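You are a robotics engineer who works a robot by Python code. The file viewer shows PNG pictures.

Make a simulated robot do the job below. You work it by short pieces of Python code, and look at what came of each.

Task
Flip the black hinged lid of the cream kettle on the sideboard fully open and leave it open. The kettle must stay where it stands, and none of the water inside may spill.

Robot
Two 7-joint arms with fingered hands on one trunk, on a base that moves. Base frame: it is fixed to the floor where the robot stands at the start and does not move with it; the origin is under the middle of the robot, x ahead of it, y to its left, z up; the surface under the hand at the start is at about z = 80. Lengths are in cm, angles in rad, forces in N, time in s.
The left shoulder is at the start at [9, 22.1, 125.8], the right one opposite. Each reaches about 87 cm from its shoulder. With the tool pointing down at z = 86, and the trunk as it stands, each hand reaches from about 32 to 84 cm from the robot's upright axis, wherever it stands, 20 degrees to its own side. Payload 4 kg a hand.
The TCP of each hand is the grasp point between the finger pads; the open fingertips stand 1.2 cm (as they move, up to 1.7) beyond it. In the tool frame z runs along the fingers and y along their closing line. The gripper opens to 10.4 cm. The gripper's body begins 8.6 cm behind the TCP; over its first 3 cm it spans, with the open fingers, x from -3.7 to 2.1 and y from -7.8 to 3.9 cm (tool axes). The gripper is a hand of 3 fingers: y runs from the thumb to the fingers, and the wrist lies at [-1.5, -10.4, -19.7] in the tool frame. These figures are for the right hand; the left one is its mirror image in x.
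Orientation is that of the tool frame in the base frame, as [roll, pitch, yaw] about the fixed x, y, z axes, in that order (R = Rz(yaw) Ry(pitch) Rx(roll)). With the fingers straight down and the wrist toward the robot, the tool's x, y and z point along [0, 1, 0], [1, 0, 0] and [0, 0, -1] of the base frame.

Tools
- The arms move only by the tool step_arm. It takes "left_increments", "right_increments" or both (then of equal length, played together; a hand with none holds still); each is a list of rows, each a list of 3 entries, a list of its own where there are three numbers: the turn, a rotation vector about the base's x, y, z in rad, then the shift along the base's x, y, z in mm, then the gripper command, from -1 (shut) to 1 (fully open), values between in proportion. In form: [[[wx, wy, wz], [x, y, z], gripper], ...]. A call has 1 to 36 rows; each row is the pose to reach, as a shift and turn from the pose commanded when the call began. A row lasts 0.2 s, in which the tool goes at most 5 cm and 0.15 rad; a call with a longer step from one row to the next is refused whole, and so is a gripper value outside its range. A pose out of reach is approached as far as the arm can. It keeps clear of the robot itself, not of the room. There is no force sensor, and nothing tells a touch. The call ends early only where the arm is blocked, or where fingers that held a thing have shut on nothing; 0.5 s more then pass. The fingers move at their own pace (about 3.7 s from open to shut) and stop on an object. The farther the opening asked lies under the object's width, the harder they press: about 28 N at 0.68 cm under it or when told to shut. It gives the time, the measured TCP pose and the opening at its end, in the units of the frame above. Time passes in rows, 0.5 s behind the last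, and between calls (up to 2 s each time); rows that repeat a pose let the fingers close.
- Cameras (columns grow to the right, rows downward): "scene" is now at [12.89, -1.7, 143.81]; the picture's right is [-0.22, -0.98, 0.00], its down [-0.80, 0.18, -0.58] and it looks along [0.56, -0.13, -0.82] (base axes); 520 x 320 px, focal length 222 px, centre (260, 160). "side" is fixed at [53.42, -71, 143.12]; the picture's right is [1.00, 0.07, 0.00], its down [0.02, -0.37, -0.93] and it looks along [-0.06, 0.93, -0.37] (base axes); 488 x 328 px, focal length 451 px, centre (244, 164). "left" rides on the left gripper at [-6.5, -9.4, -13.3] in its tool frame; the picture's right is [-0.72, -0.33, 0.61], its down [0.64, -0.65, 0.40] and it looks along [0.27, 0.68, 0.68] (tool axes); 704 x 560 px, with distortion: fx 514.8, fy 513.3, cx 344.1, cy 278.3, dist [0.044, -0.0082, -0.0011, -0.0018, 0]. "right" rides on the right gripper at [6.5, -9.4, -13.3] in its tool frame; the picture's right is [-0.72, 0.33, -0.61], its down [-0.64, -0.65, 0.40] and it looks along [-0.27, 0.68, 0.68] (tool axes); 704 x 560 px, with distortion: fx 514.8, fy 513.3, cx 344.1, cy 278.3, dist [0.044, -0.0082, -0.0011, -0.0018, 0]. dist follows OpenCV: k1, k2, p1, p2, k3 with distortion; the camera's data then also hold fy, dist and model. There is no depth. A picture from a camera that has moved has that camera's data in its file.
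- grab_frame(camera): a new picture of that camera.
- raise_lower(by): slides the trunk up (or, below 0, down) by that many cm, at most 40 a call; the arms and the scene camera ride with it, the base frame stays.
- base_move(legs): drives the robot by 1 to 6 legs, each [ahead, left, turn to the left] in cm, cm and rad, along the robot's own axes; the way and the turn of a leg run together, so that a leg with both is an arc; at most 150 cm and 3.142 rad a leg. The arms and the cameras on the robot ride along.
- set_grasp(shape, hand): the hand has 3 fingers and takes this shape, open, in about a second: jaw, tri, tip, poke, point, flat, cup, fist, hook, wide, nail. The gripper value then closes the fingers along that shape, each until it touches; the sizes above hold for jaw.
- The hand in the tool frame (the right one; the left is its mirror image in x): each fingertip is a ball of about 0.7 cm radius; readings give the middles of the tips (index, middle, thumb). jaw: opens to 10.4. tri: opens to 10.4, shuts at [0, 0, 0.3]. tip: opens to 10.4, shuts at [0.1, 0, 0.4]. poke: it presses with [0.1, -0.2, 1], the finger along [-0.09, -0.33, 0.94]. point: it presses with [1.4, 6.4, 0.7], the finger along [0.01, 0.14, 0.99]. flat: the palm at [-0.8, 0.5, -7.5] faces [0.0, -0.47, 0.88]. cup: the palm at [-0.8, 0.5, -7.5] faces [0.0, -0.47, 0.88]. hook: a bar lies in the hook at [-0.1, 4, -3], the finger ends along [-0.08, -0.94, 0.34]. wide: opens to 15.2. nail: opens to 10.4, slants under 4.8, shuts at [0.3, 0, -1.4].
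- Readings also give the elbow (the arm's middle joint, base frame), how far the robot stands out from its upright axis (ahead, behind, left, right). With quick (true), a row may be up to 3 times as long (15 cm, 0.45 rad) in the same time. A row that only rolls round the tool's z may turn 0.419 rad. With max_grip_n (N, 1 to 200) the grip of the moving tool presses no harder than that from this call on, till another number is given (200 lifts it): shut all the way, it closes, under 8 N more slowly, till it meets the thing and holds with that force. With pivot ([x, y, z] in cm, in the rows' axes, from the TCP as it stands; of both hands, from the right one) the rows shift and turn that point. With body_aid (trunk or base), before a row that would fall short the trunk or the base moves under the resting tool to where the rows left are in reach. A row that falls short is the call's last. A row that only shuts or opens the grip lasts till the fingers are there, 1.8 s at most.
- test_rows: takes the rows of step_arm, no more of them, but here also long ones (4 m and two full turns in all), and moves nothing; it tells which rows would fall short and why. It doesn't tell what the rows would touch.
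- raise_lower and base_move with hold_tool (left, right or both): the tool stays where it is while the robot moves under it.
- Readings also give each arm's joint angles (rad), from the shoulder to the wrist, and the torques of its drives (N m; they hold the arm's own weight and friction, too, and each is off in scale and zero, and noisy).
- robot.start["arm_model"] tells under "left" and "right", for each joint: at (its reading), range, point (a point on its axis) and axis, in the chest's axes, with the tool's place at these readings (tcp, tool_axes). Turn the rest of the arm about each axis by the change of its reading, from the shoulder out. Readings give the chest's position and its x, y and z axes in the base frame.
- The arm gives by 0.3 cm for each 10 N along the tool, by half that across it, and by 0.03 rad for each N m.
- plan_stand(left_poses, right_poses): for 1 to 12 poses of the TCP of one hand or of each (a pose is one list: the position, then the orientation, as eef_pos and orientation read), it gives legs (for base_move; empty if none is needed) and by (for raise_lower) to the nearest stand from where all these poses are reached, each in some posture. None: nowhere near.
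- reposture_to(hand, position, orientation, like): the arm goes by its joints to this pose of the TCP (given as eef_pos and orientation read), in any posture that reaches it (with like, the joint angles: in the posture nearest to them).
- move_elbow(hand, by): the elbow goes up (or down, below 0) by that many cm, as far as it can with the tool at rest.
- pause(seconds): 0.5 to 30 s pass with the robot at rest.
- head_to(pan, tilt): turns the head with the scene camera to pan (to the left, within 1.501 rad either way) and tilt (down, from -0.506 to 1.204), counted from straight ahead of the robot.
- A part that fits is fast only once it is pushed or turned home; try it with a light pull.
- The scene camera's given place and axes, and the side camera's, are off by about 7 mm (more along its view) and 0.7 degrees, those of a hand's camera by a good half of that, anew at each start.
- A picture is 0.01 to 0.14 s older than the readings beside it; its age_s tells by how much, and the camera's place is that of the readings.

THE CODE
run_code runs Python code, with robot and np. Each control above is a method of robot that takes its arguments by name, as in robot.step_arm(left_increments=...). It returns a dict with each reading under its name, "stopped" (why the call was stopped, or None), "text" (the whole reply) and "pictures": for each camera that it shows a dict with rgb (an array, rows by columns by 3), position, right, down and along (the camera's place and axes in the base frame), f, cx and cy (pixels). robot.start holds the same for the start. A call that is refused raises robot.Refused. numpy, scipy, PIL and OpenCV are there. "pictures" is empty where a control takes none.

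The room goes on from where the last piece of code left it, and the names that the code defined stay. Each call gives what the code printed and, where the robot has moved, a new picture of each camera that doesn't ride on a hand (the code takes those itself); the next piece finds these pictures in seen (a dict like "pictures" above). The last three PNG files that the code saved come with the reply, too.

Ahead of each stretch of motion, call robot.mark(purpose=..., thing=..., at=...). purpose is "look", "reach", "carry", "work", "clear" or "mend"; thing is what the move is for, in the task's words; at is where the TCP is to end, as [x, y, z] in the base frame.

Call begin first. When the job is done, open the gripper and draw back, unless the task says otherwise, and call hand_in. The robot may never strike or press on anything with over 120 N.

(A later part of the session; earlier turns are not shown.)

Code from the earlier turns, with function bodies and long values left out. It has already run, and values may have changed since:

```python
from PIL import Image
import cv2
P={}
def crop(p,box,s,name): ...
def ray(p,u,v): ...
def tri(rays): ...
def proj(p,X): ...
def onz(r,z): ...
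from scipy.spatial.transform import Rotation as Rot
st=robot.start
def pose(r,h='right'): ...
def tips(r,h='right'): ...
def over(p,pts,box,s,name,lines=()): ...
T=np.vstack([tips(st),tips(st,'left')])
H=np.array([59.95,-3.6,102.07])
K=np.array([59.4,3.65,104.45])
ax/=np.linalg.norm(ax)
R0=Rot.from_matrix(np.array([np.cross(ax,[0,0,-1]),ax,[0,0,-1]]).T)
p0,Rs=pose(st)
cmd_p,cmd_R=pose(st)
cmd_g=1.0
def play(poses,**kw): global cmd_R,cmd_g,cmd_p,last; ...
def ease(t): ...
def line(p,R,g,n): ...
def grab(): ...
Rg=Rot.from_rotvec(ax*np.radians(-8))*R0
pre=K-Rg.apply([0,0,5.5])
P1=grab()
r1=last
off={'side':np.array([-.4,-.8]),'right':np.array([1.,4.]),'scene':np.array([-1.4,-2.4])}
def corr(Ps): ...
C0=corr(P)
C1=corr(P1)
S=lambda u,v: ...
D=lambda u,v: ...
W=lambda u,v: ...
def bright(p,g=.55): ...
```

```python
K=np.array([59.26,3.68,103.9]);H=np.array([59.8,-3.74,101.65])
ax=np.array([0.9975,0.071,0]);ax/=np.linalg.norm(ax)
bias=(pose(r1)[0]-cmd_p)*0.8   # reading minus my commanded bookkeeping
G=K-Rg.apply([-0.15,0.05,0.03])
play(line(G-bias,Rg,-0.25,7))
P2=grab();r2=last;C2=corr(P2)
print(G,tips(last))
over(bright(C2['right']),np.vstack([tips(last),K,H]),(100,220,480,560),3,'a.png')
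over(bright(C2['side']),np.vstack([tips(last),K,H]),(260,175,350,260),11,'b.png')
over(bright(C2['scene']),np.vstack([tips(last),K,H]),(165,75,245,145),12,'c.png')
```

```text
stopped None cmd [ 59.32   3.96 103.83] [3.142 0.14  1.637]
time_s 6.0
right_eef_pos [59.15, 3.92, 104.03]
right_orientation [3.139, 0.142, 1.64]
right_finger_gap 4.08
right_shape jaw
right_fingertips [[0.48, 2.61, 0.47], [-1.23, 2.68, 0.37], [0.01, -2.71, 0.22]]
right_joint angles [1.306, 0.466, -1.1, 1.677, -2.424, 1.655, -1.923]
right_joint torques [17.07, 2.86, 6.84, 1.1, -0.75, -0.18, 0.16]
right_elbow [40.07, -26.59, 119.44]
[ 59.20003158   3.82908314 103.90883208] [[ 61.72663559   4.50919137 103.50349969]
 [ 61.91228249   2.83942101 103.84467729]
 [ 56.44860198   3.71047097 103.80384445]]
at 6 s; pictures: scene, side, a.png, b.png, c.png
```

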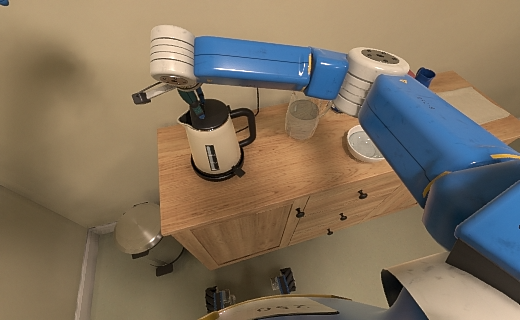

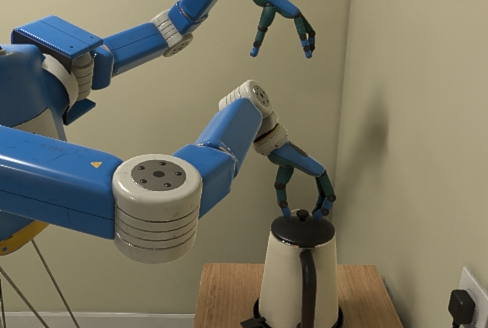

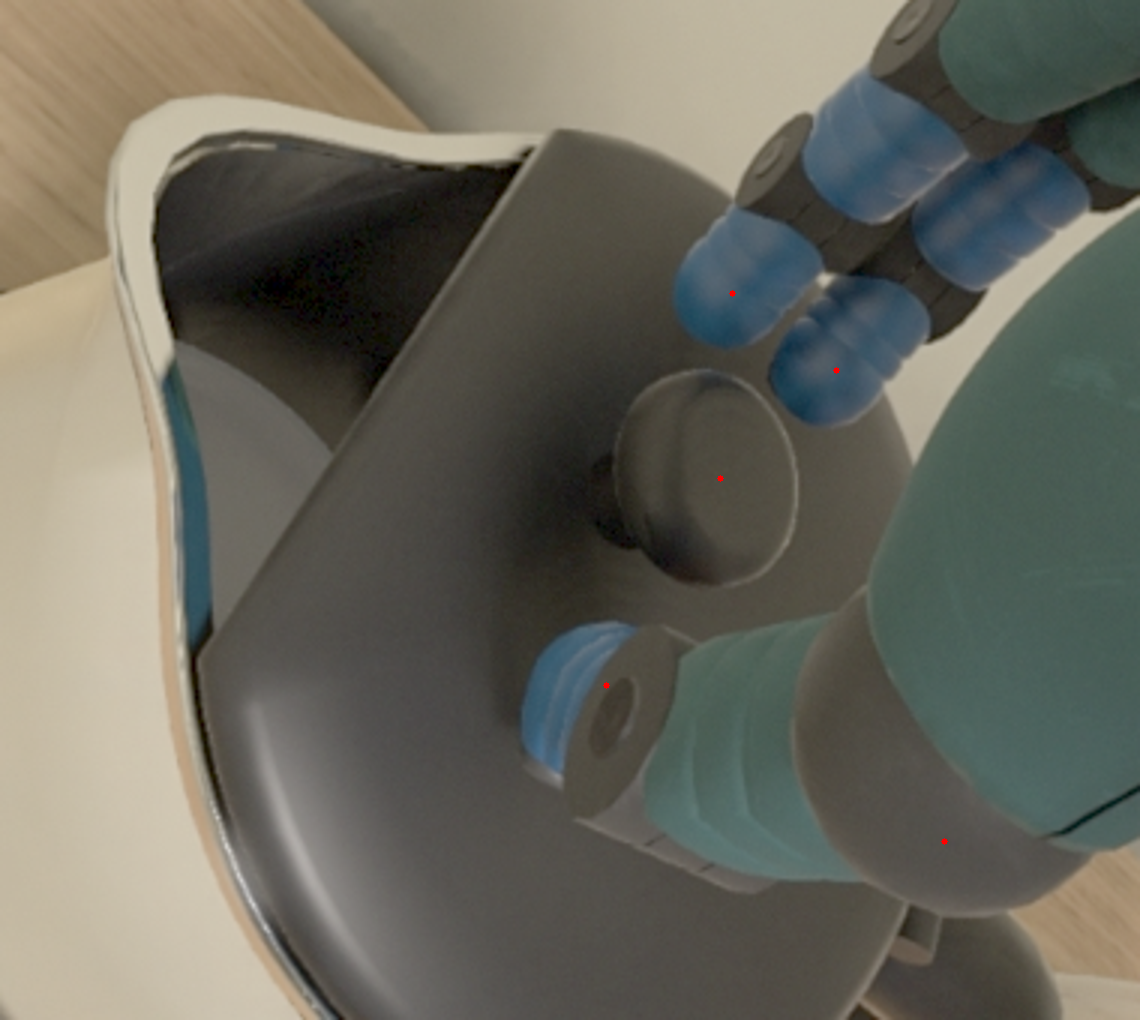

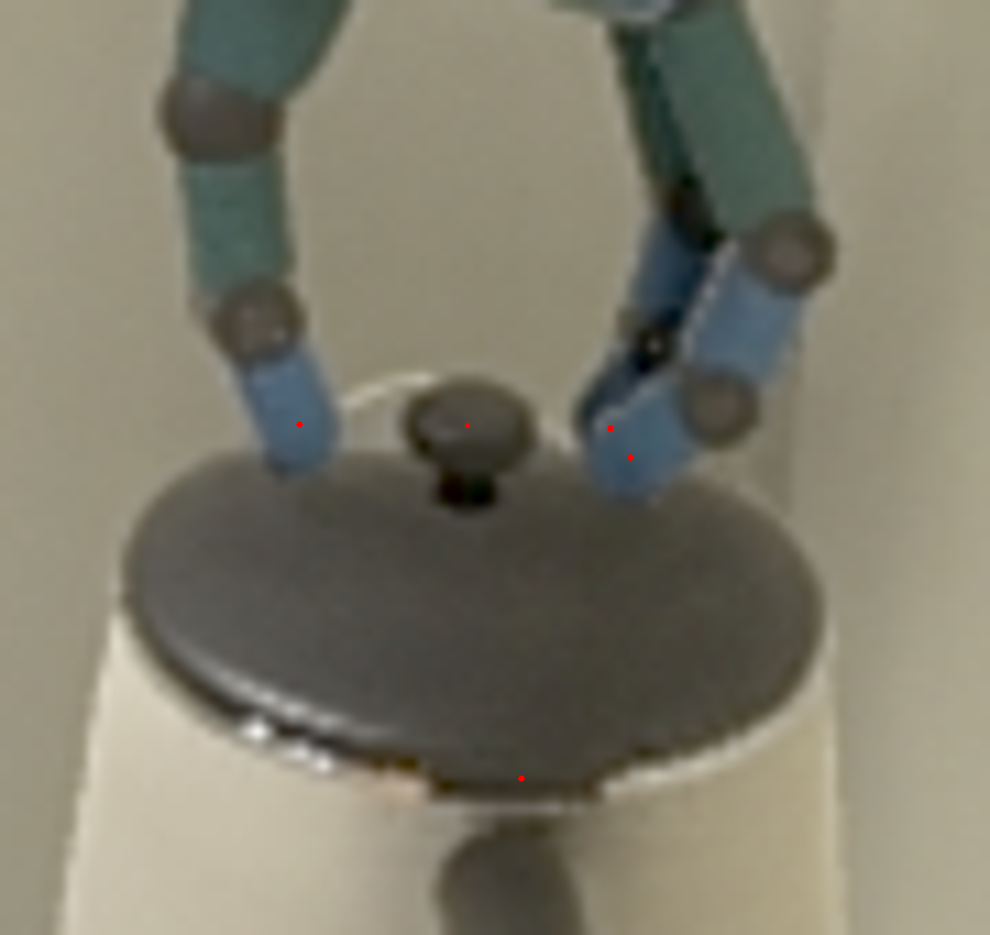

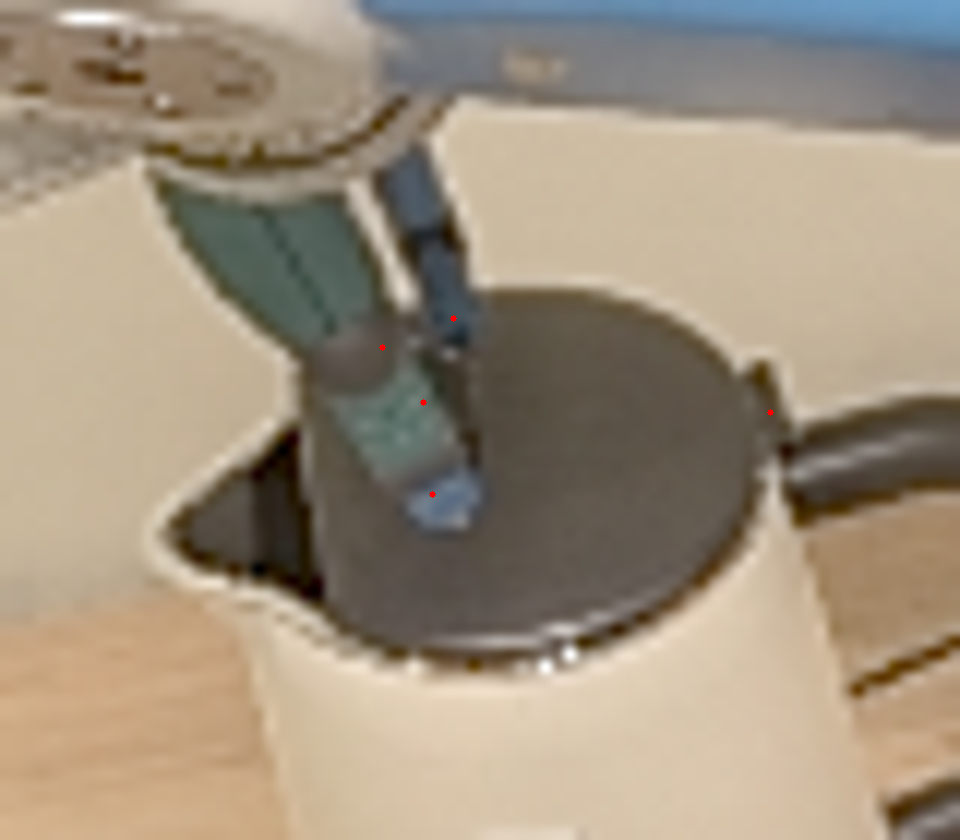

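```python
pg=cmd_p+np.array([0.05,0.05,-0.2])
play([(cmd_p+(pg-cmd_p)*.7,Rg,-0.36),(pg,Rg,-0.46),(pg,Rg,-1.0)],max_grip_n=8)
P3=grab();r3=last;C3=corr(P3)
print(tips(last))
over(bright(C3['right']),np.vstack([tips(last),K,H]),(100,220,480,560),3,'a.png')
over(bright(C3['side']),np.vstack([tips(last),K,H]),(260,175,350,260),11,'b.png')
```

```text
stopped None cmd [ 59.37   4.01 103.63] [3.142 0.14  1.637]
time_s 8.4
right_eef_pos [59.16, 3.87, 103.75]
right_orientation [3.141, 0.142, 1.64]
right_finger_gap 2.0
right_shape jaw
right_fingertips [[0.56, 1.45, 0.28], [-1.07, 1.67, 0.32], [0.0, -1.68, 0.19]]
right_joint angles [1.304, 0.463, -1.103, 1.672, -2.426, 1.651, -1.923]
right_joint torques [18.09, 2.8, 7.5, 1.55, -0.74, -0.2, 0.16]
right_elbow [40.17, -26.75, 119.91]
[[ 60.57109287   4.483903   103.39441594]
 [ 60.90255757   2.88375672 103.58563054]
 [ 57.48600301   3.72687279 103.56092676]]
at 8 s; pictures: scene, side, a.png, b.png
```

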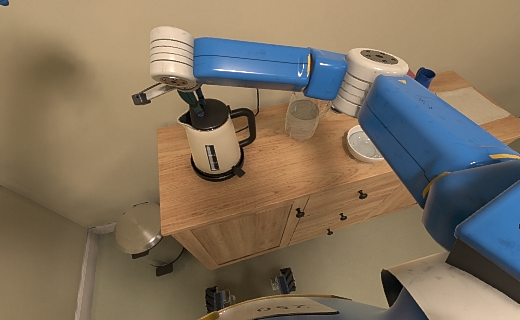

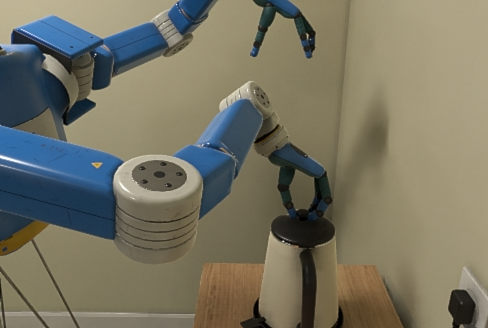

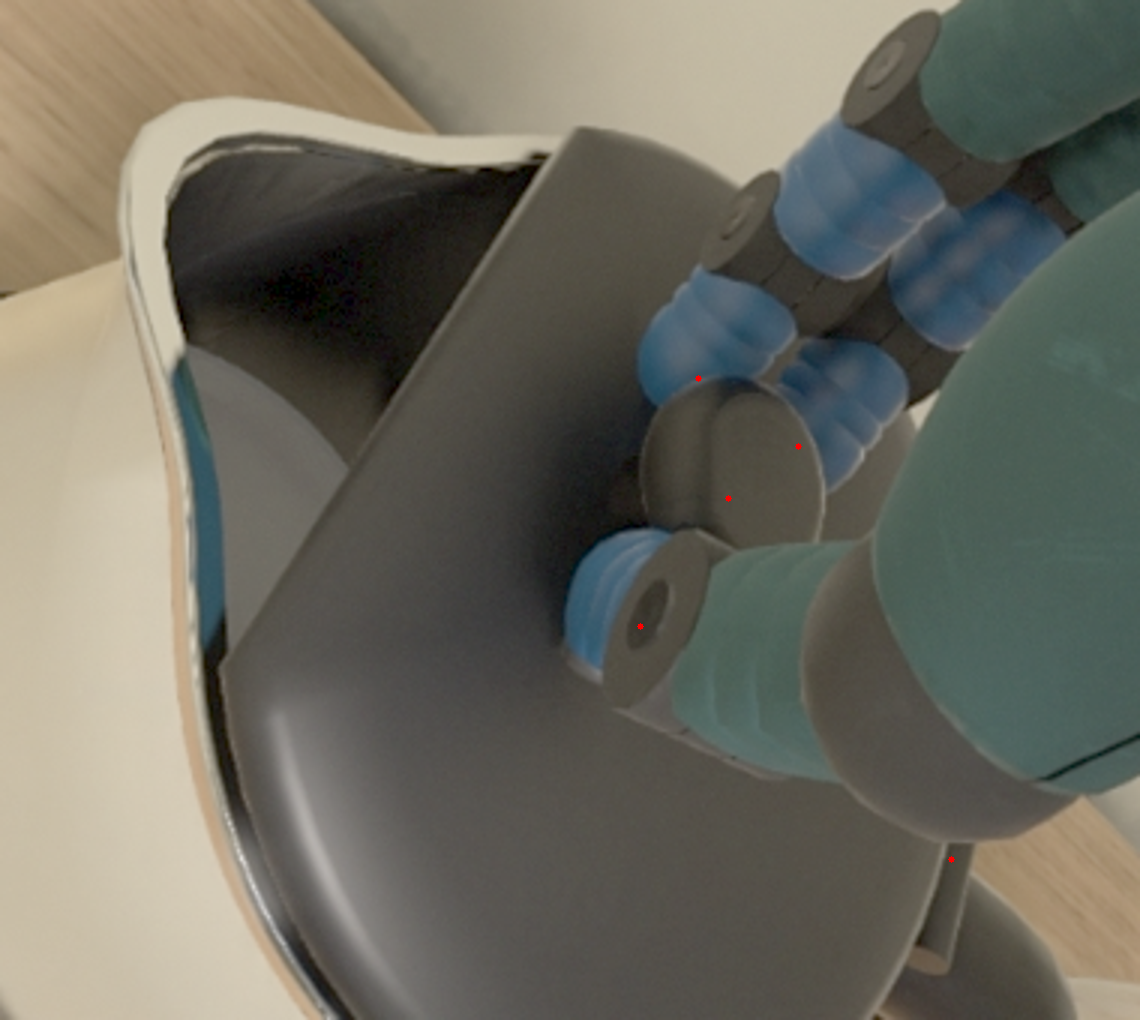

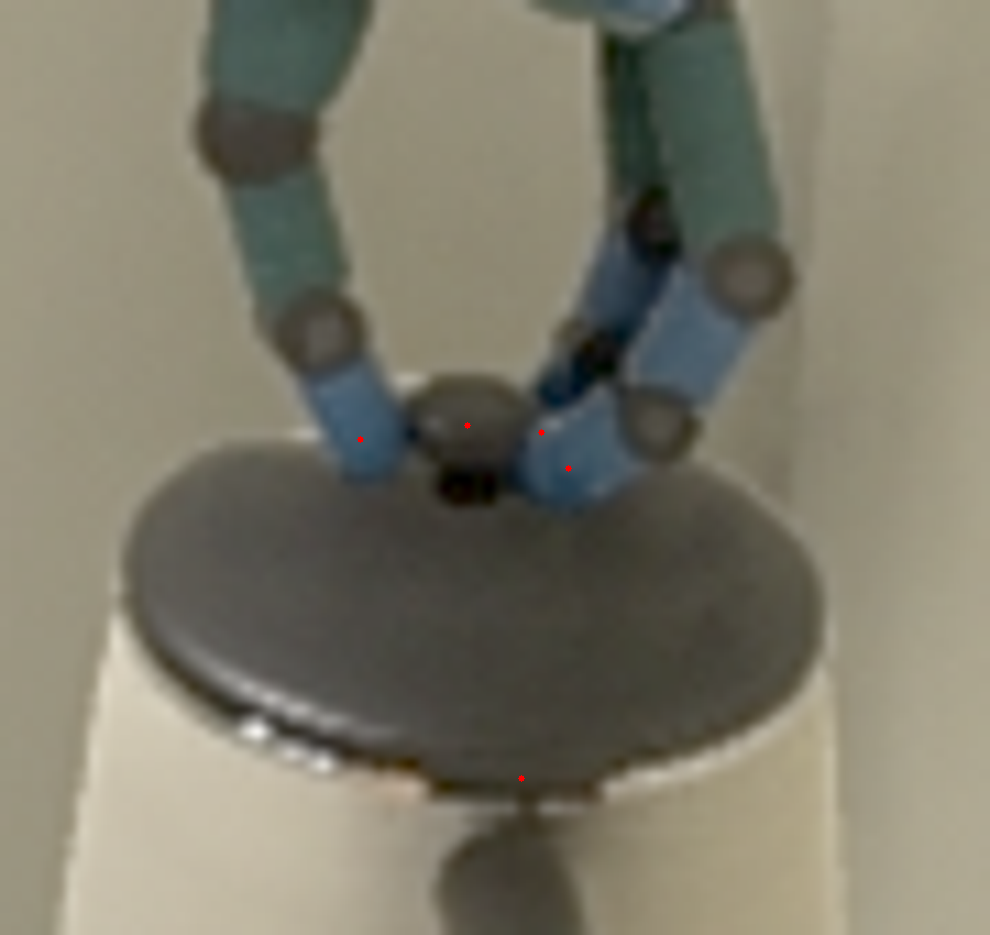

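```python
W3=lambda u,v:ray(C3['right'],100+u/3-.5,220+v/3-.5)
W2=lambda u,v:ray(C2['right'],100+u/3-.5,220+v/3-.5)
W1=lambda u,v:ray(C1['right'],60+u/3.5-.5,290+v/3.5-.5)
D0=lambda u,v:ray(C0['side'],265+u/14-.5,200+v/14-.5)
S0=lambda u,v:ray(C0['scene'],172+u/16-.5,92+v/16-.5)
e,res=tri([W3(932,961),W2(916,950),W1(876,890),D0(478,638),S0(922,335)]);print(e,res)
print(tri([W3(932,961),W2(916,950),W1(876,890),D0(478,638)]))
print('knob',tri([W2(706,478),W1(632,443),D0(526,190)]))
print('knob now',tri([W3(733,485),ray(C3['side'],260+470/11-.5,175+423/11-.5)]))
print('corner near',tri([W2(197,665),W1(108,635),D0(215,228)]))
over(bright(C3['right'],.5),[H-1.5*ax,H+1.5*ax,e],(360,470,460,560),10,'a.png')
over(bright(C3['side'],.5),[H-1.5*ax,H+1.5*ax,e],(290,230,330,260),24,'b.png')
```

```text
[ 58.34305206  -3.8355436  101.69138252] [0.08, 0.08, 0.08, 0.05, 0.04]
(array([ 58.35076155,  -3.86137654, 101.68188163]), [0.08, 0.09, 0.07, 0.04])
knob (array([ 59.23660509,   3.74474158, 103.84691928]), [0.08, 0.07, 0.05])
knob now (array([ 59.34090999,   3.74014115, 103.94821745]), [0.05, 0.05])
corner near (array([ 55.01538828,   6.49545852, 101.60707032]), [0.16, 0.12, 0.26])
at 8 s; pictures: a.png, b.png
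```

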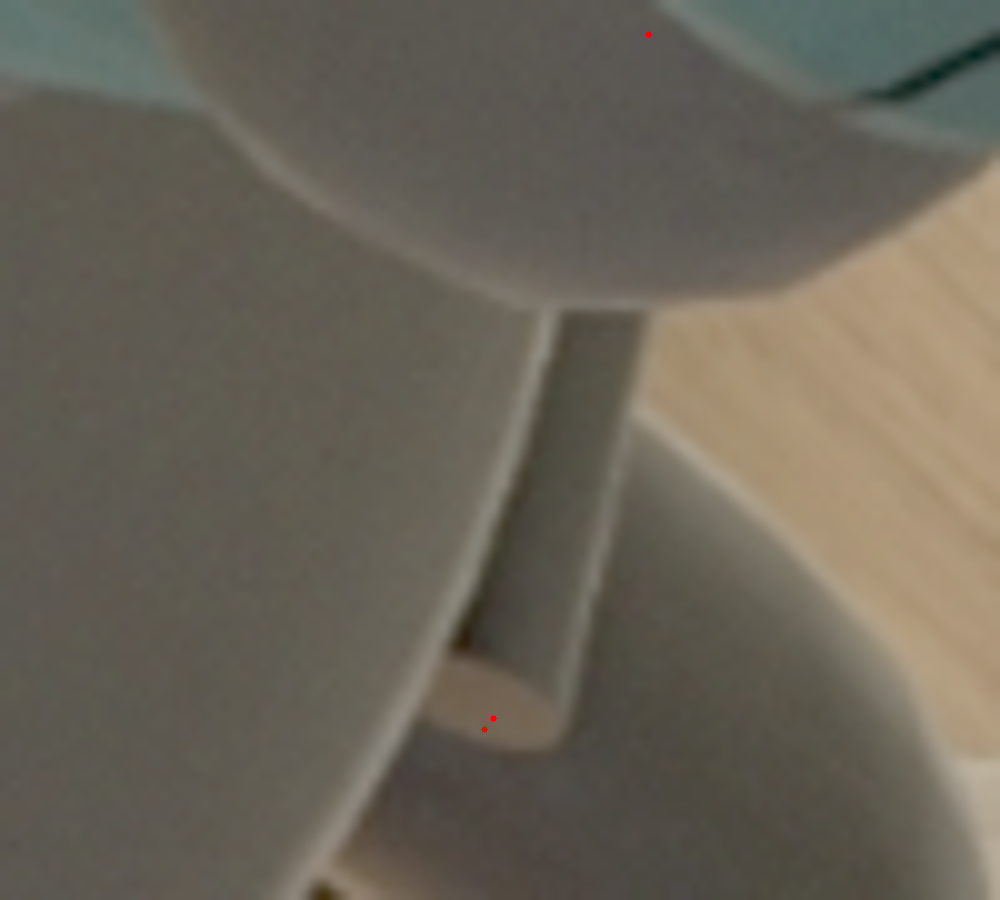

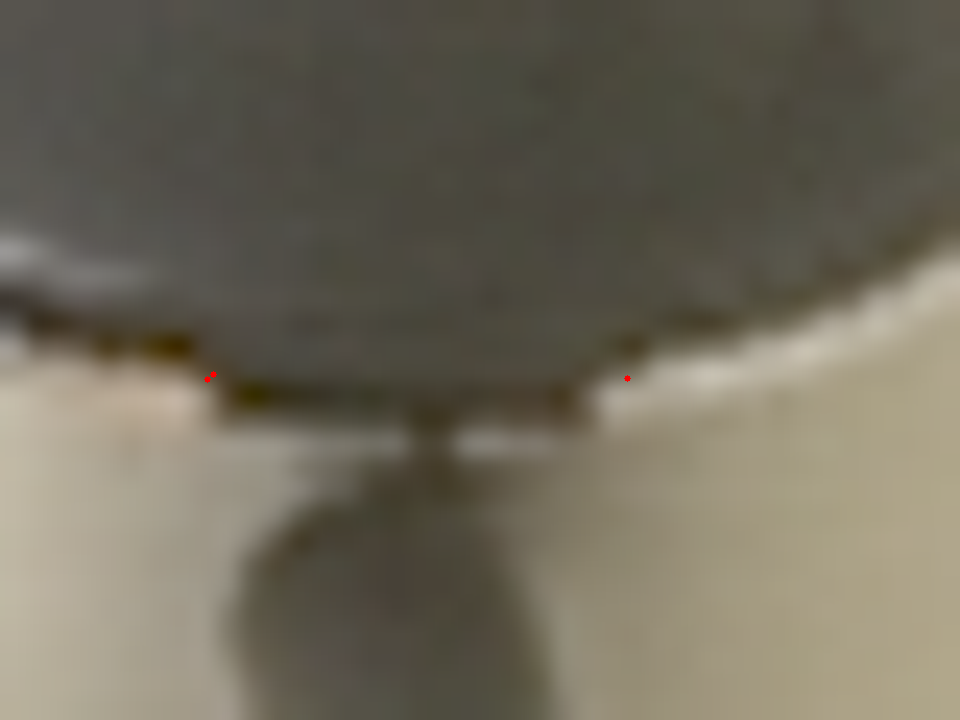

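```python
H=np.array([59.77,-3.74,101.69]);K=np.array([59.25,3.73,103.86])
bias=np.array([-.18,-.11,.14])
Hc=H-bias
def arcpose(th,g=-1.0):
    Q=Rot.from_rotvec(ax*np.radians(th));return (Hc+Q.apply(pg-Hc),Q*Rg,g)
robot.mark(purpose='work',thing='black hinged lid of the kettle',at=[float(v) for v in arcpose(84)[0]])
play([arcpose(84*ease(i/18)) for i in range(1,19)])
P4=grab();r4=last;C4=corr(P4)
fw=np.cross([0,0,1],ax)
def lid(th):
    c=H+fw*6.1
    pts=[]
    for a in np.linspace(0,2*np.pi,73):
        pts.append(c+ax*5.9*np.cos(a)+fw*min(5.9*np.sin(a),4.3)+[0,0,0.05])
    Q=Rot.from_rotvec(ax*np.radians(th))
    return H+Q.apply(np.array(pts)-H),H+Q.apply(K-H)
def show(C,th):
    L,k=lid(th);L0,_=lid(0)
    pts=np.vstack([k,H-1.43*ax,H+1.43*ax,[58.87,10.37,101.43]])
    over(bright(C['right']),pts,(0,0,704,560),1.6,'a.png',[L,L0])
    over(bright(C['side']),pts,(230,160,380,328),6,'b.png',[L,L0])
    over(bright(C['scene']),pts,(160,60,290,190),7,'c.png',[L,L0])
show(C4,85)
```

```text
stopped None cmd [ 60.    -4.89 109.39] [-3.121 -1.326  1.621]
time_s 12.5
right_eef_pos [59.81, -4.98, 109.51]
right_orientation [-3.128, -1.325, 1.625]
right_finger_gap 1.62
right_shape jaw
right_fingertips [[0.55, 1.15, 0.37], [-1.1, 1.47, 0.36], [0.11, -1.33, 0.23]]
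right_joint angles [0.487, 0.745, -0.408, 1.817, -1.62, 0.611, -2.3]
right_joint torques [12.36, 6.78, 6.85, 3.42, 0.09, -0.83, 0.03]
right_elbow [23.77, -41.84, 105.06]
at 13 s; pictures: scene, side, a.png, b.png, c.png
```

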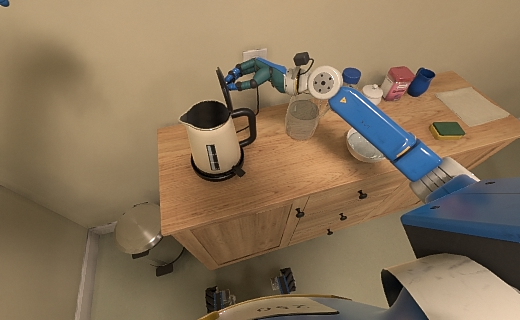

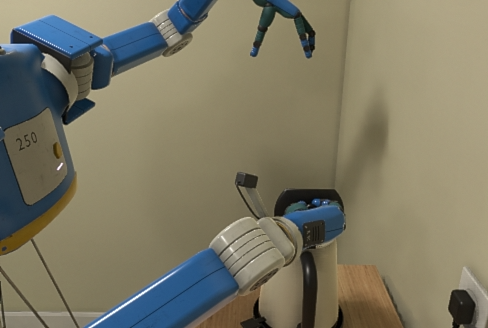

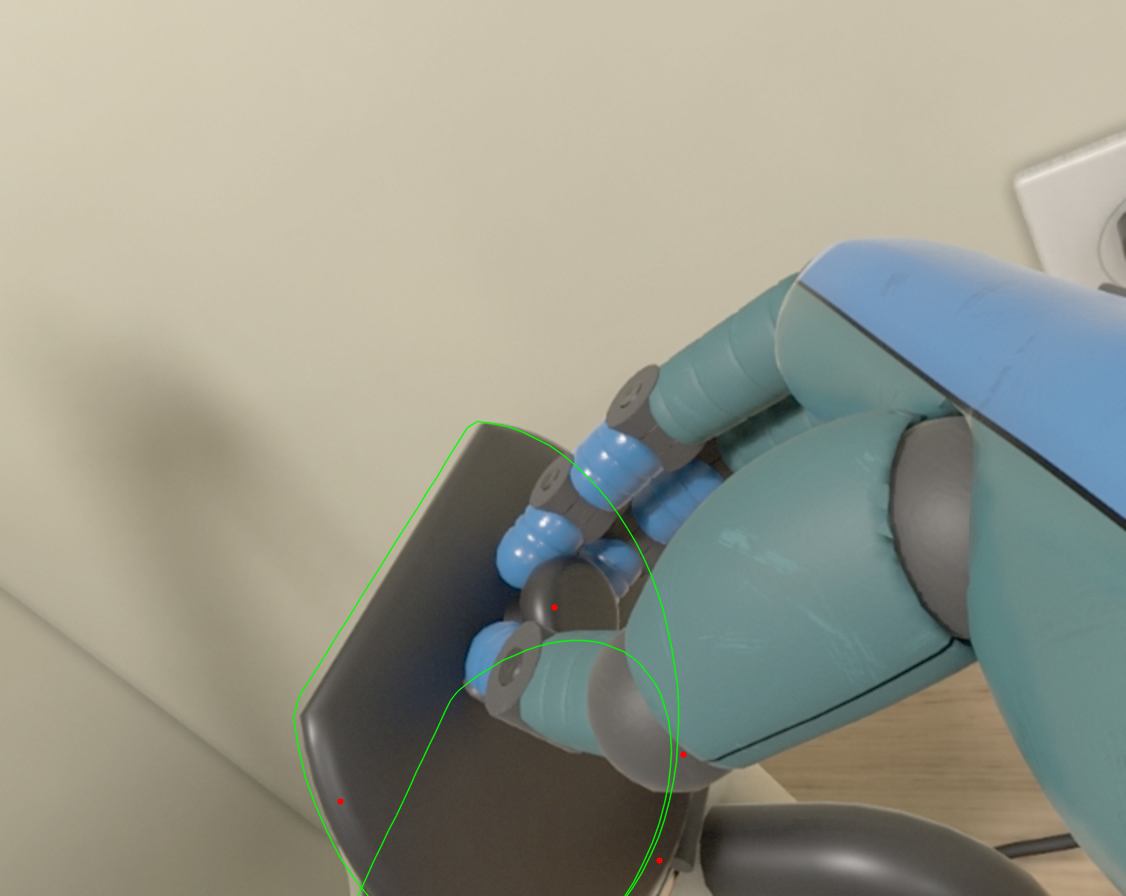

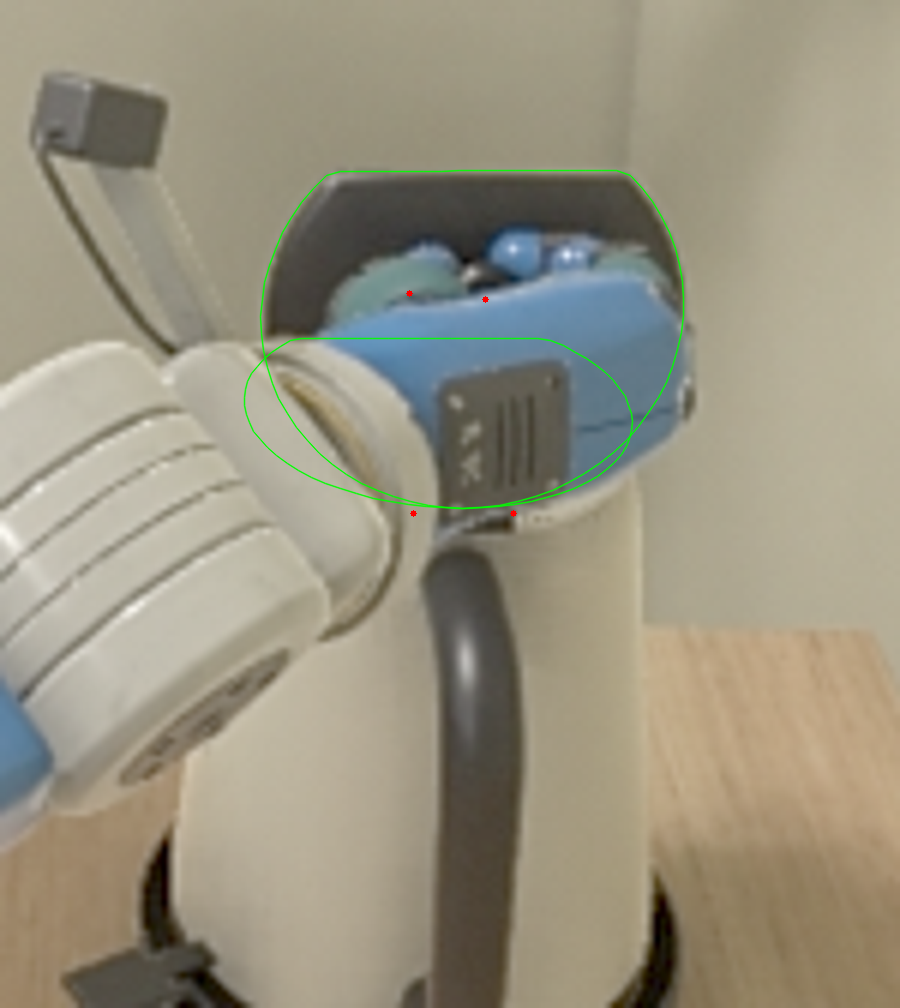

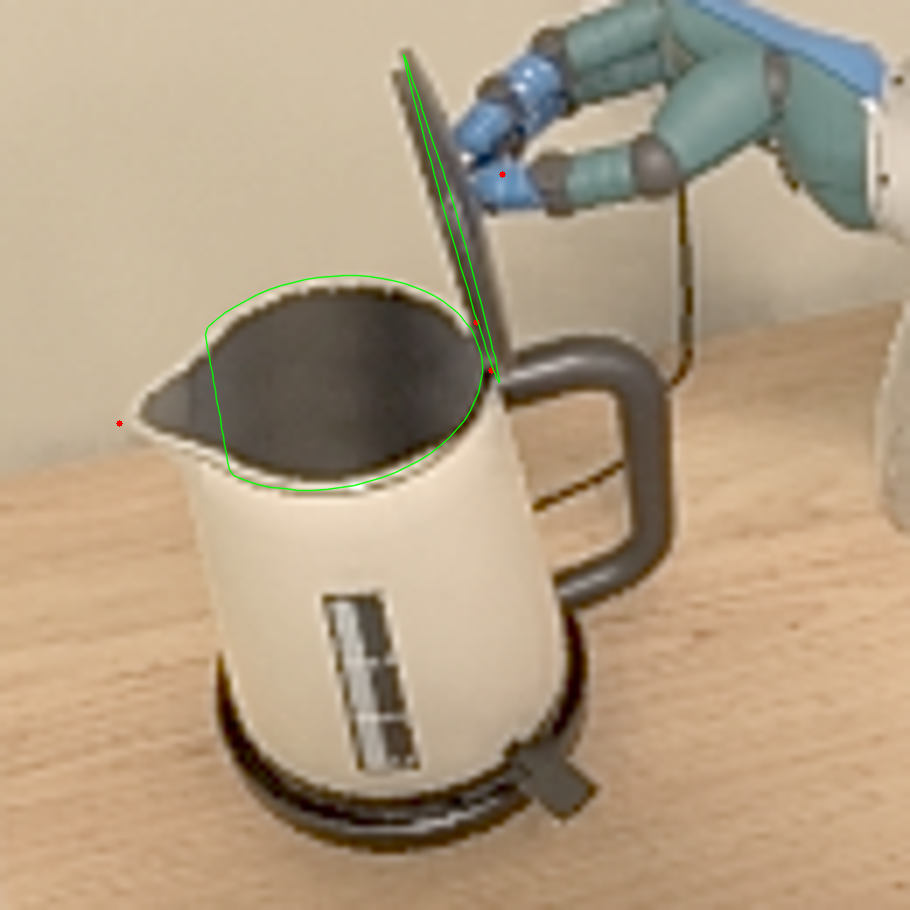

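```python
for Ps in [P,P3,P4]: print(Ps['scene']['position'],Ps['scene']['along'])
def pair(A,B,c,box,s,name):
    ims=[]
    for Ps in (A,B):
        im=Image.fromarray(bright(Ps[c])['rgb']).crop(box);ims.append(np.array(im.resize((im.width*s,im.height*s),Image.BICUBIC)))
    g=[cv2.cvtColor(i,cv2.COLOR_RGB2GRAY) for i in ims]
    Image.fromarray(np.hstack(ims+[np.dstack([g[0],g[1],g[1]])])).save(name)
pair(P,P4,'scene',(170,60,270,190),6,'a.png')
pair(P,P4,'side',(235,200,355,328),5,'b.png')
```

```text
[ 12.89  -1.7  143.81] [ 0.5631 -0.1277 -0.8164]
[ 12.96  -1.51 143.78] [ 0.5627 -0.1288 -0.8166]
[ 12.86  -1.52 143.87] [ 0.5633 -0.1288 -0.8162]
at 13 s; pictures: a.png, b.png
```

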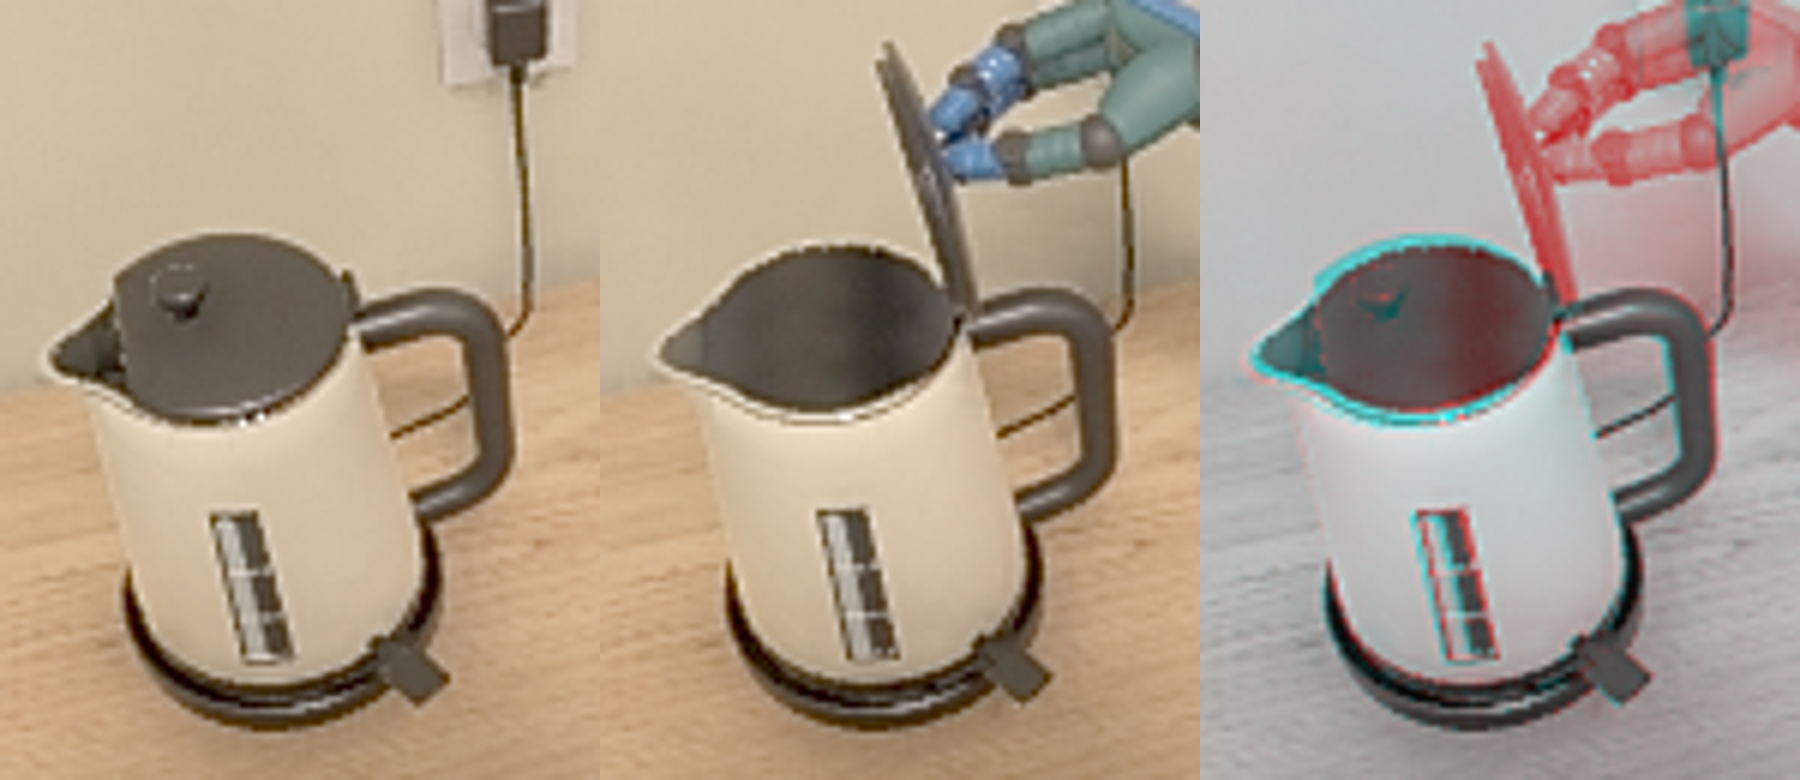

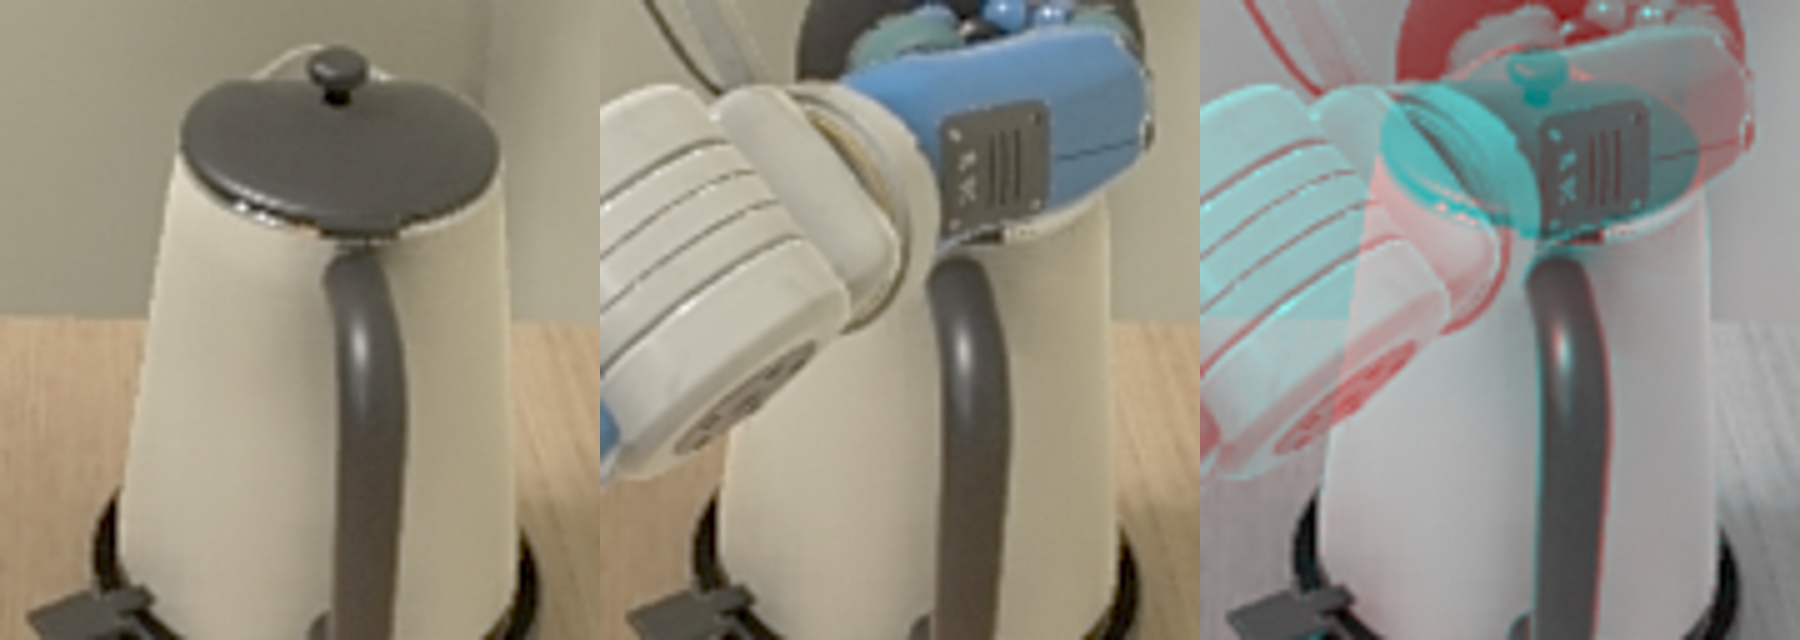

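```python
def shift(A,B,box,s=8):
    x0,y0,x1,y1=box;m=4
    f=lambda I,b:cv2.resize(cv2.cvtColor(I,cv2.COLOR_RGB2GRAY).astype(np.float32),None,fx=s,fy=s,interpolation=cv2.INTER_CUBIC)[b[1]*s:b[3]*s,b[0]*s:b[2]*s]
    t=cv2.GaussianBlur(f(A,box),(0,0),3);I=cv2.GaussianBlur(f(B,(x0-m,y0-m,x1+m,y1+m)),(0,0),3)
    r=cv2.matchTemplate(I,t,cv2.TM_CCOEFF_NORMED);_,mx,_,l=cv2.minMaxLoc(r)
    return (l[0]/s-m,l[1]/s-m,round(mx,2))
boxes={'corner':(150,120,172,140),'corner2':(154,224,180,245),'doorknob':(290,204,310,222),'switch':(234,168,248,181),'base':(196,175,230,185),'window':(203,143,222,172),'spout':(176,116,186,127),'handle':(236,105,258,147)}
def report(A,B):
    for k,b in boxes.items(): print(k,shift(A['scene']['rgb'],B['scene']['rgb'],b),end='; ')
    print()
    for k,b in {'handle':(298,250,320,300),'switch':(238,314,262,323),'redge':(328,270,346,320)}.items(): print('side',k,shift(A['side']['rgb'],B['side']['rgb'],b),end='; ')
    print()
report(P,P3);report(P,P4);report(P3,P4)
over(bright(C4['right'],.5),[],(170,240,470,560),3.4,'a.png')
```

```text
corner (0.125, -0.125, 0.93); corner2 (0.125, 0.0, 1.0); doorknob (0.25, 0.0, 0.99); switch (0.375, 0.0, 0.99); base (0.25, 0.0, 1.0); window (0.375, -0.125, 0.98); spout (0.5, -0.125, 0.99); handle (0.375, -0.125, 0.96); 
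side handle (0.0, 0.125, 0.95); side switch (0.0, 0.0, 1.0); side redge (0.0, 0.125, 1.0); 
corner (0.25, 0.0, 0.97); corner2 (0.125, 0.0, 1.0); doorknob (0.125, 0.0, 0.99); switch (0.625, -0.125, 0.99); base (0.375, 0.0, 0.99); window (1.0, -0.625, 0.97); spout (1.75, -0.875, 0.98); handle (0.75, -0.25, 0.95); 
side handle (0.75, 1.25, 0.99); side switch (0.0, 0.0, 1.0); side redge (0.0, 0.375, 1.0); 
corner (0.125, 0.125, 0.93); corner2 (0.125, 0.0, 1.0); doorknob (-0.125, 0.0, 0.99); switch (0.25, -0.125, 0.99); base (0.0, 0.0, 1.0); window (0.625, -0.375, 0.97); spout (1.25, -0.75, 0.99); handle (0.375, -0.125, 0.92); 
side handle (0.75, 1.125, 0.95); side switch (0.0, 0.0, 1.0); side redge (0.0, 0.25, 1.0);
at 13 s; pictures: a.png
```

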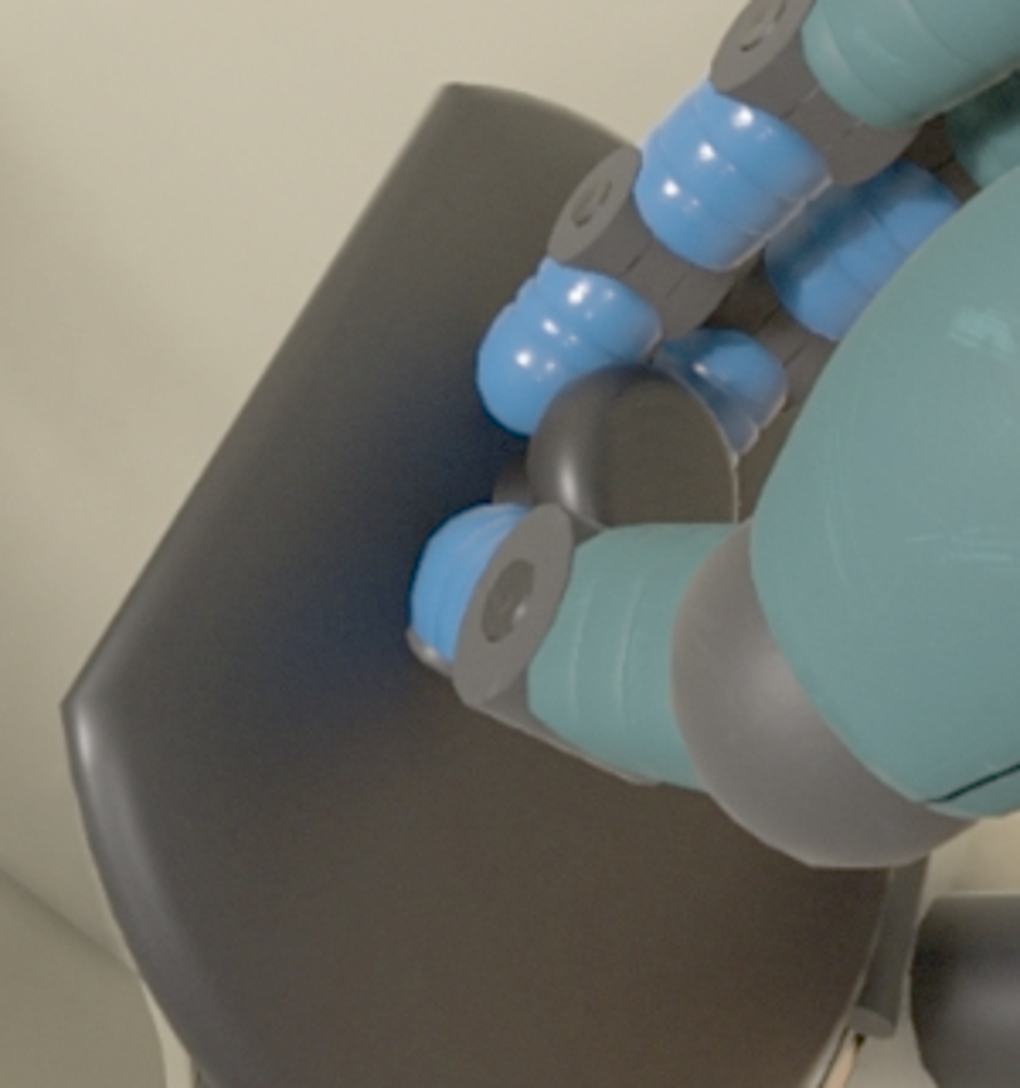

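```python
from scipy.optimize import least_squares
W4=lambda u,v:(170+u/3.4-.5,240+v/3.4-.5)
w3=lambda u,v:(100+u/3-.5,220+v/3-.5)
# lid features at the shut lid, from picture 2
F=np.array([onz(W2(553,130),101.85),onz(W2(197,665),101.85),onz(W2(706,478),103.86),onz(W2(916,950),101.69)])
print(F)
obs3=np.array([w3(576,128),w3(219,672),w3(733,485),w3(932,961)])
obs4=np.array([W4(447,85),W4(62,706),W4(633,487),W4(872,1022)])
def fit(cam,obs,th0):
    def f(x):
        X=H+Rot.from_rotvec(ax*np.radians(x[0])).apply(F-H)+x[1:4]
        return np.r_[(proj(cam,X)-obs).ravel(),x[1]*5]
    s=least_squares(f,[th0,0,0,0]);cov=np.linalg.inv(s.jac.T@s.jac)
    print('angle, hinge shift',s.x.round(2),'res',s.fun.round(1),'sd',np.sqrt(np.diag(cov)).round(2));return s.x
fit(C3['right'],obs3,1);fit(C4['right'],obs4,85)
for r in (r2,r3,r4): print(r['right_joint torques'])
over(bright(C4['scene']),[],(205,62,245,122),16,'a.png',[lid(83)[0]+[0,-.33,0]])
```

```text
[[ 62.8214378    7.13545462 101.85      ]
 [ 54.74675429   6.62025846 101.85      ]
 [ 59.1406336    3.83580958 103.86      ]
 [ 58.25198609  -3.75380536 101.69      ]]
angle, hinge shift [1.03 0.03 0.12 0.23] res [-0.4 -0.3  0.3  0.4  0.1 -0.2 -0.1 -0.   0.2] sd [0.35 0.04 0.04 0.06]
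angle, hinge shift [83.48  0.13 -0.51 -0.34] res [-0.1  0.5  0.1 -0.4  0.1 -0.7 -0.2  1.   0.6] sd [0.35 0.04 0.06 0.04]
[17.07, 2.86, 6.84, 1.1, -0.75, -0.18, 0.16]
[18.09, 2.8, 7.5, 1.55, -0.74, -0.2, 0.16]
[12.36, 6.78, 6.85, 3.42, 0.09, -0.83, 0.03]
at 13 s; pictures: a.png
```

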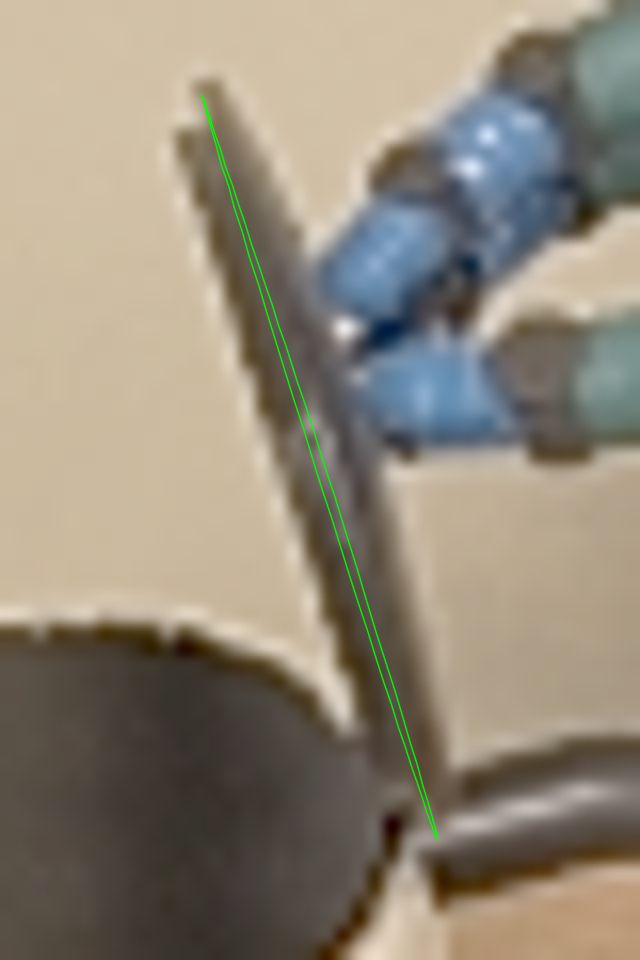

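```python
robot.mark(purpose='work',thing='black hinged lid of the kettle',at=[float(v) for v in arcpose(87)[0]])
play([arcpose(84.5),arcpose(85.7),arcpose(87)],max_grip_n=3)
P5=grab();r5=last;C5=corr(P5)
report(P3,P5)
over(bright(C5['right'],.5),[],(170,240,470,560),3.4,'a.png')
pair(P4,P5,'scene',(170,60,270,190),6,'b.png')
```

```text
stopped None cmd [ 60.03  -5.3  109.31] [-3.115 -1.379  1.616]
time_s 13.6
right_eef_pos [59.74, -5.24, 109.6]
right_orientation [-3.115, -1.379, 1.612]
right_finger_gap 1.48
right_shape jaw
right_fingertips [[0.48, 1.18, 0.41], [-0.96, 1.37, 0.38], [0.14, -1.44, 0.34]]
right_joint angles [0.459, 0.719, -0.382, 1.798, -1.55, 0.599, -2.367]
right_joint torques [11.87, 6.73, 5.98, 3.03, 0.0, -0.54, 0.0]
right_elbow [23.25, -41.39, 104.33]
corner (0.0, 0.125, 0.93); corner2 (0.125, 0.0, 1.0); doorknob (-0.125, 0.0, 0.99); switch (0.375, -0.125, 0.99); base (0.0, 0.0, 1.0); window (1.125, -0.75, 0.95); spout (2.25, -1.25, 0.98); handle (0.625, -0.125, 0.91); 
side handle (1.0, 4.0, 0.93); side switch (0.0, 0.125, 1.0); side redge (0.0, 0.25, 1.0);
at 14 s; pictures: scene, side, a.png, b.png
```

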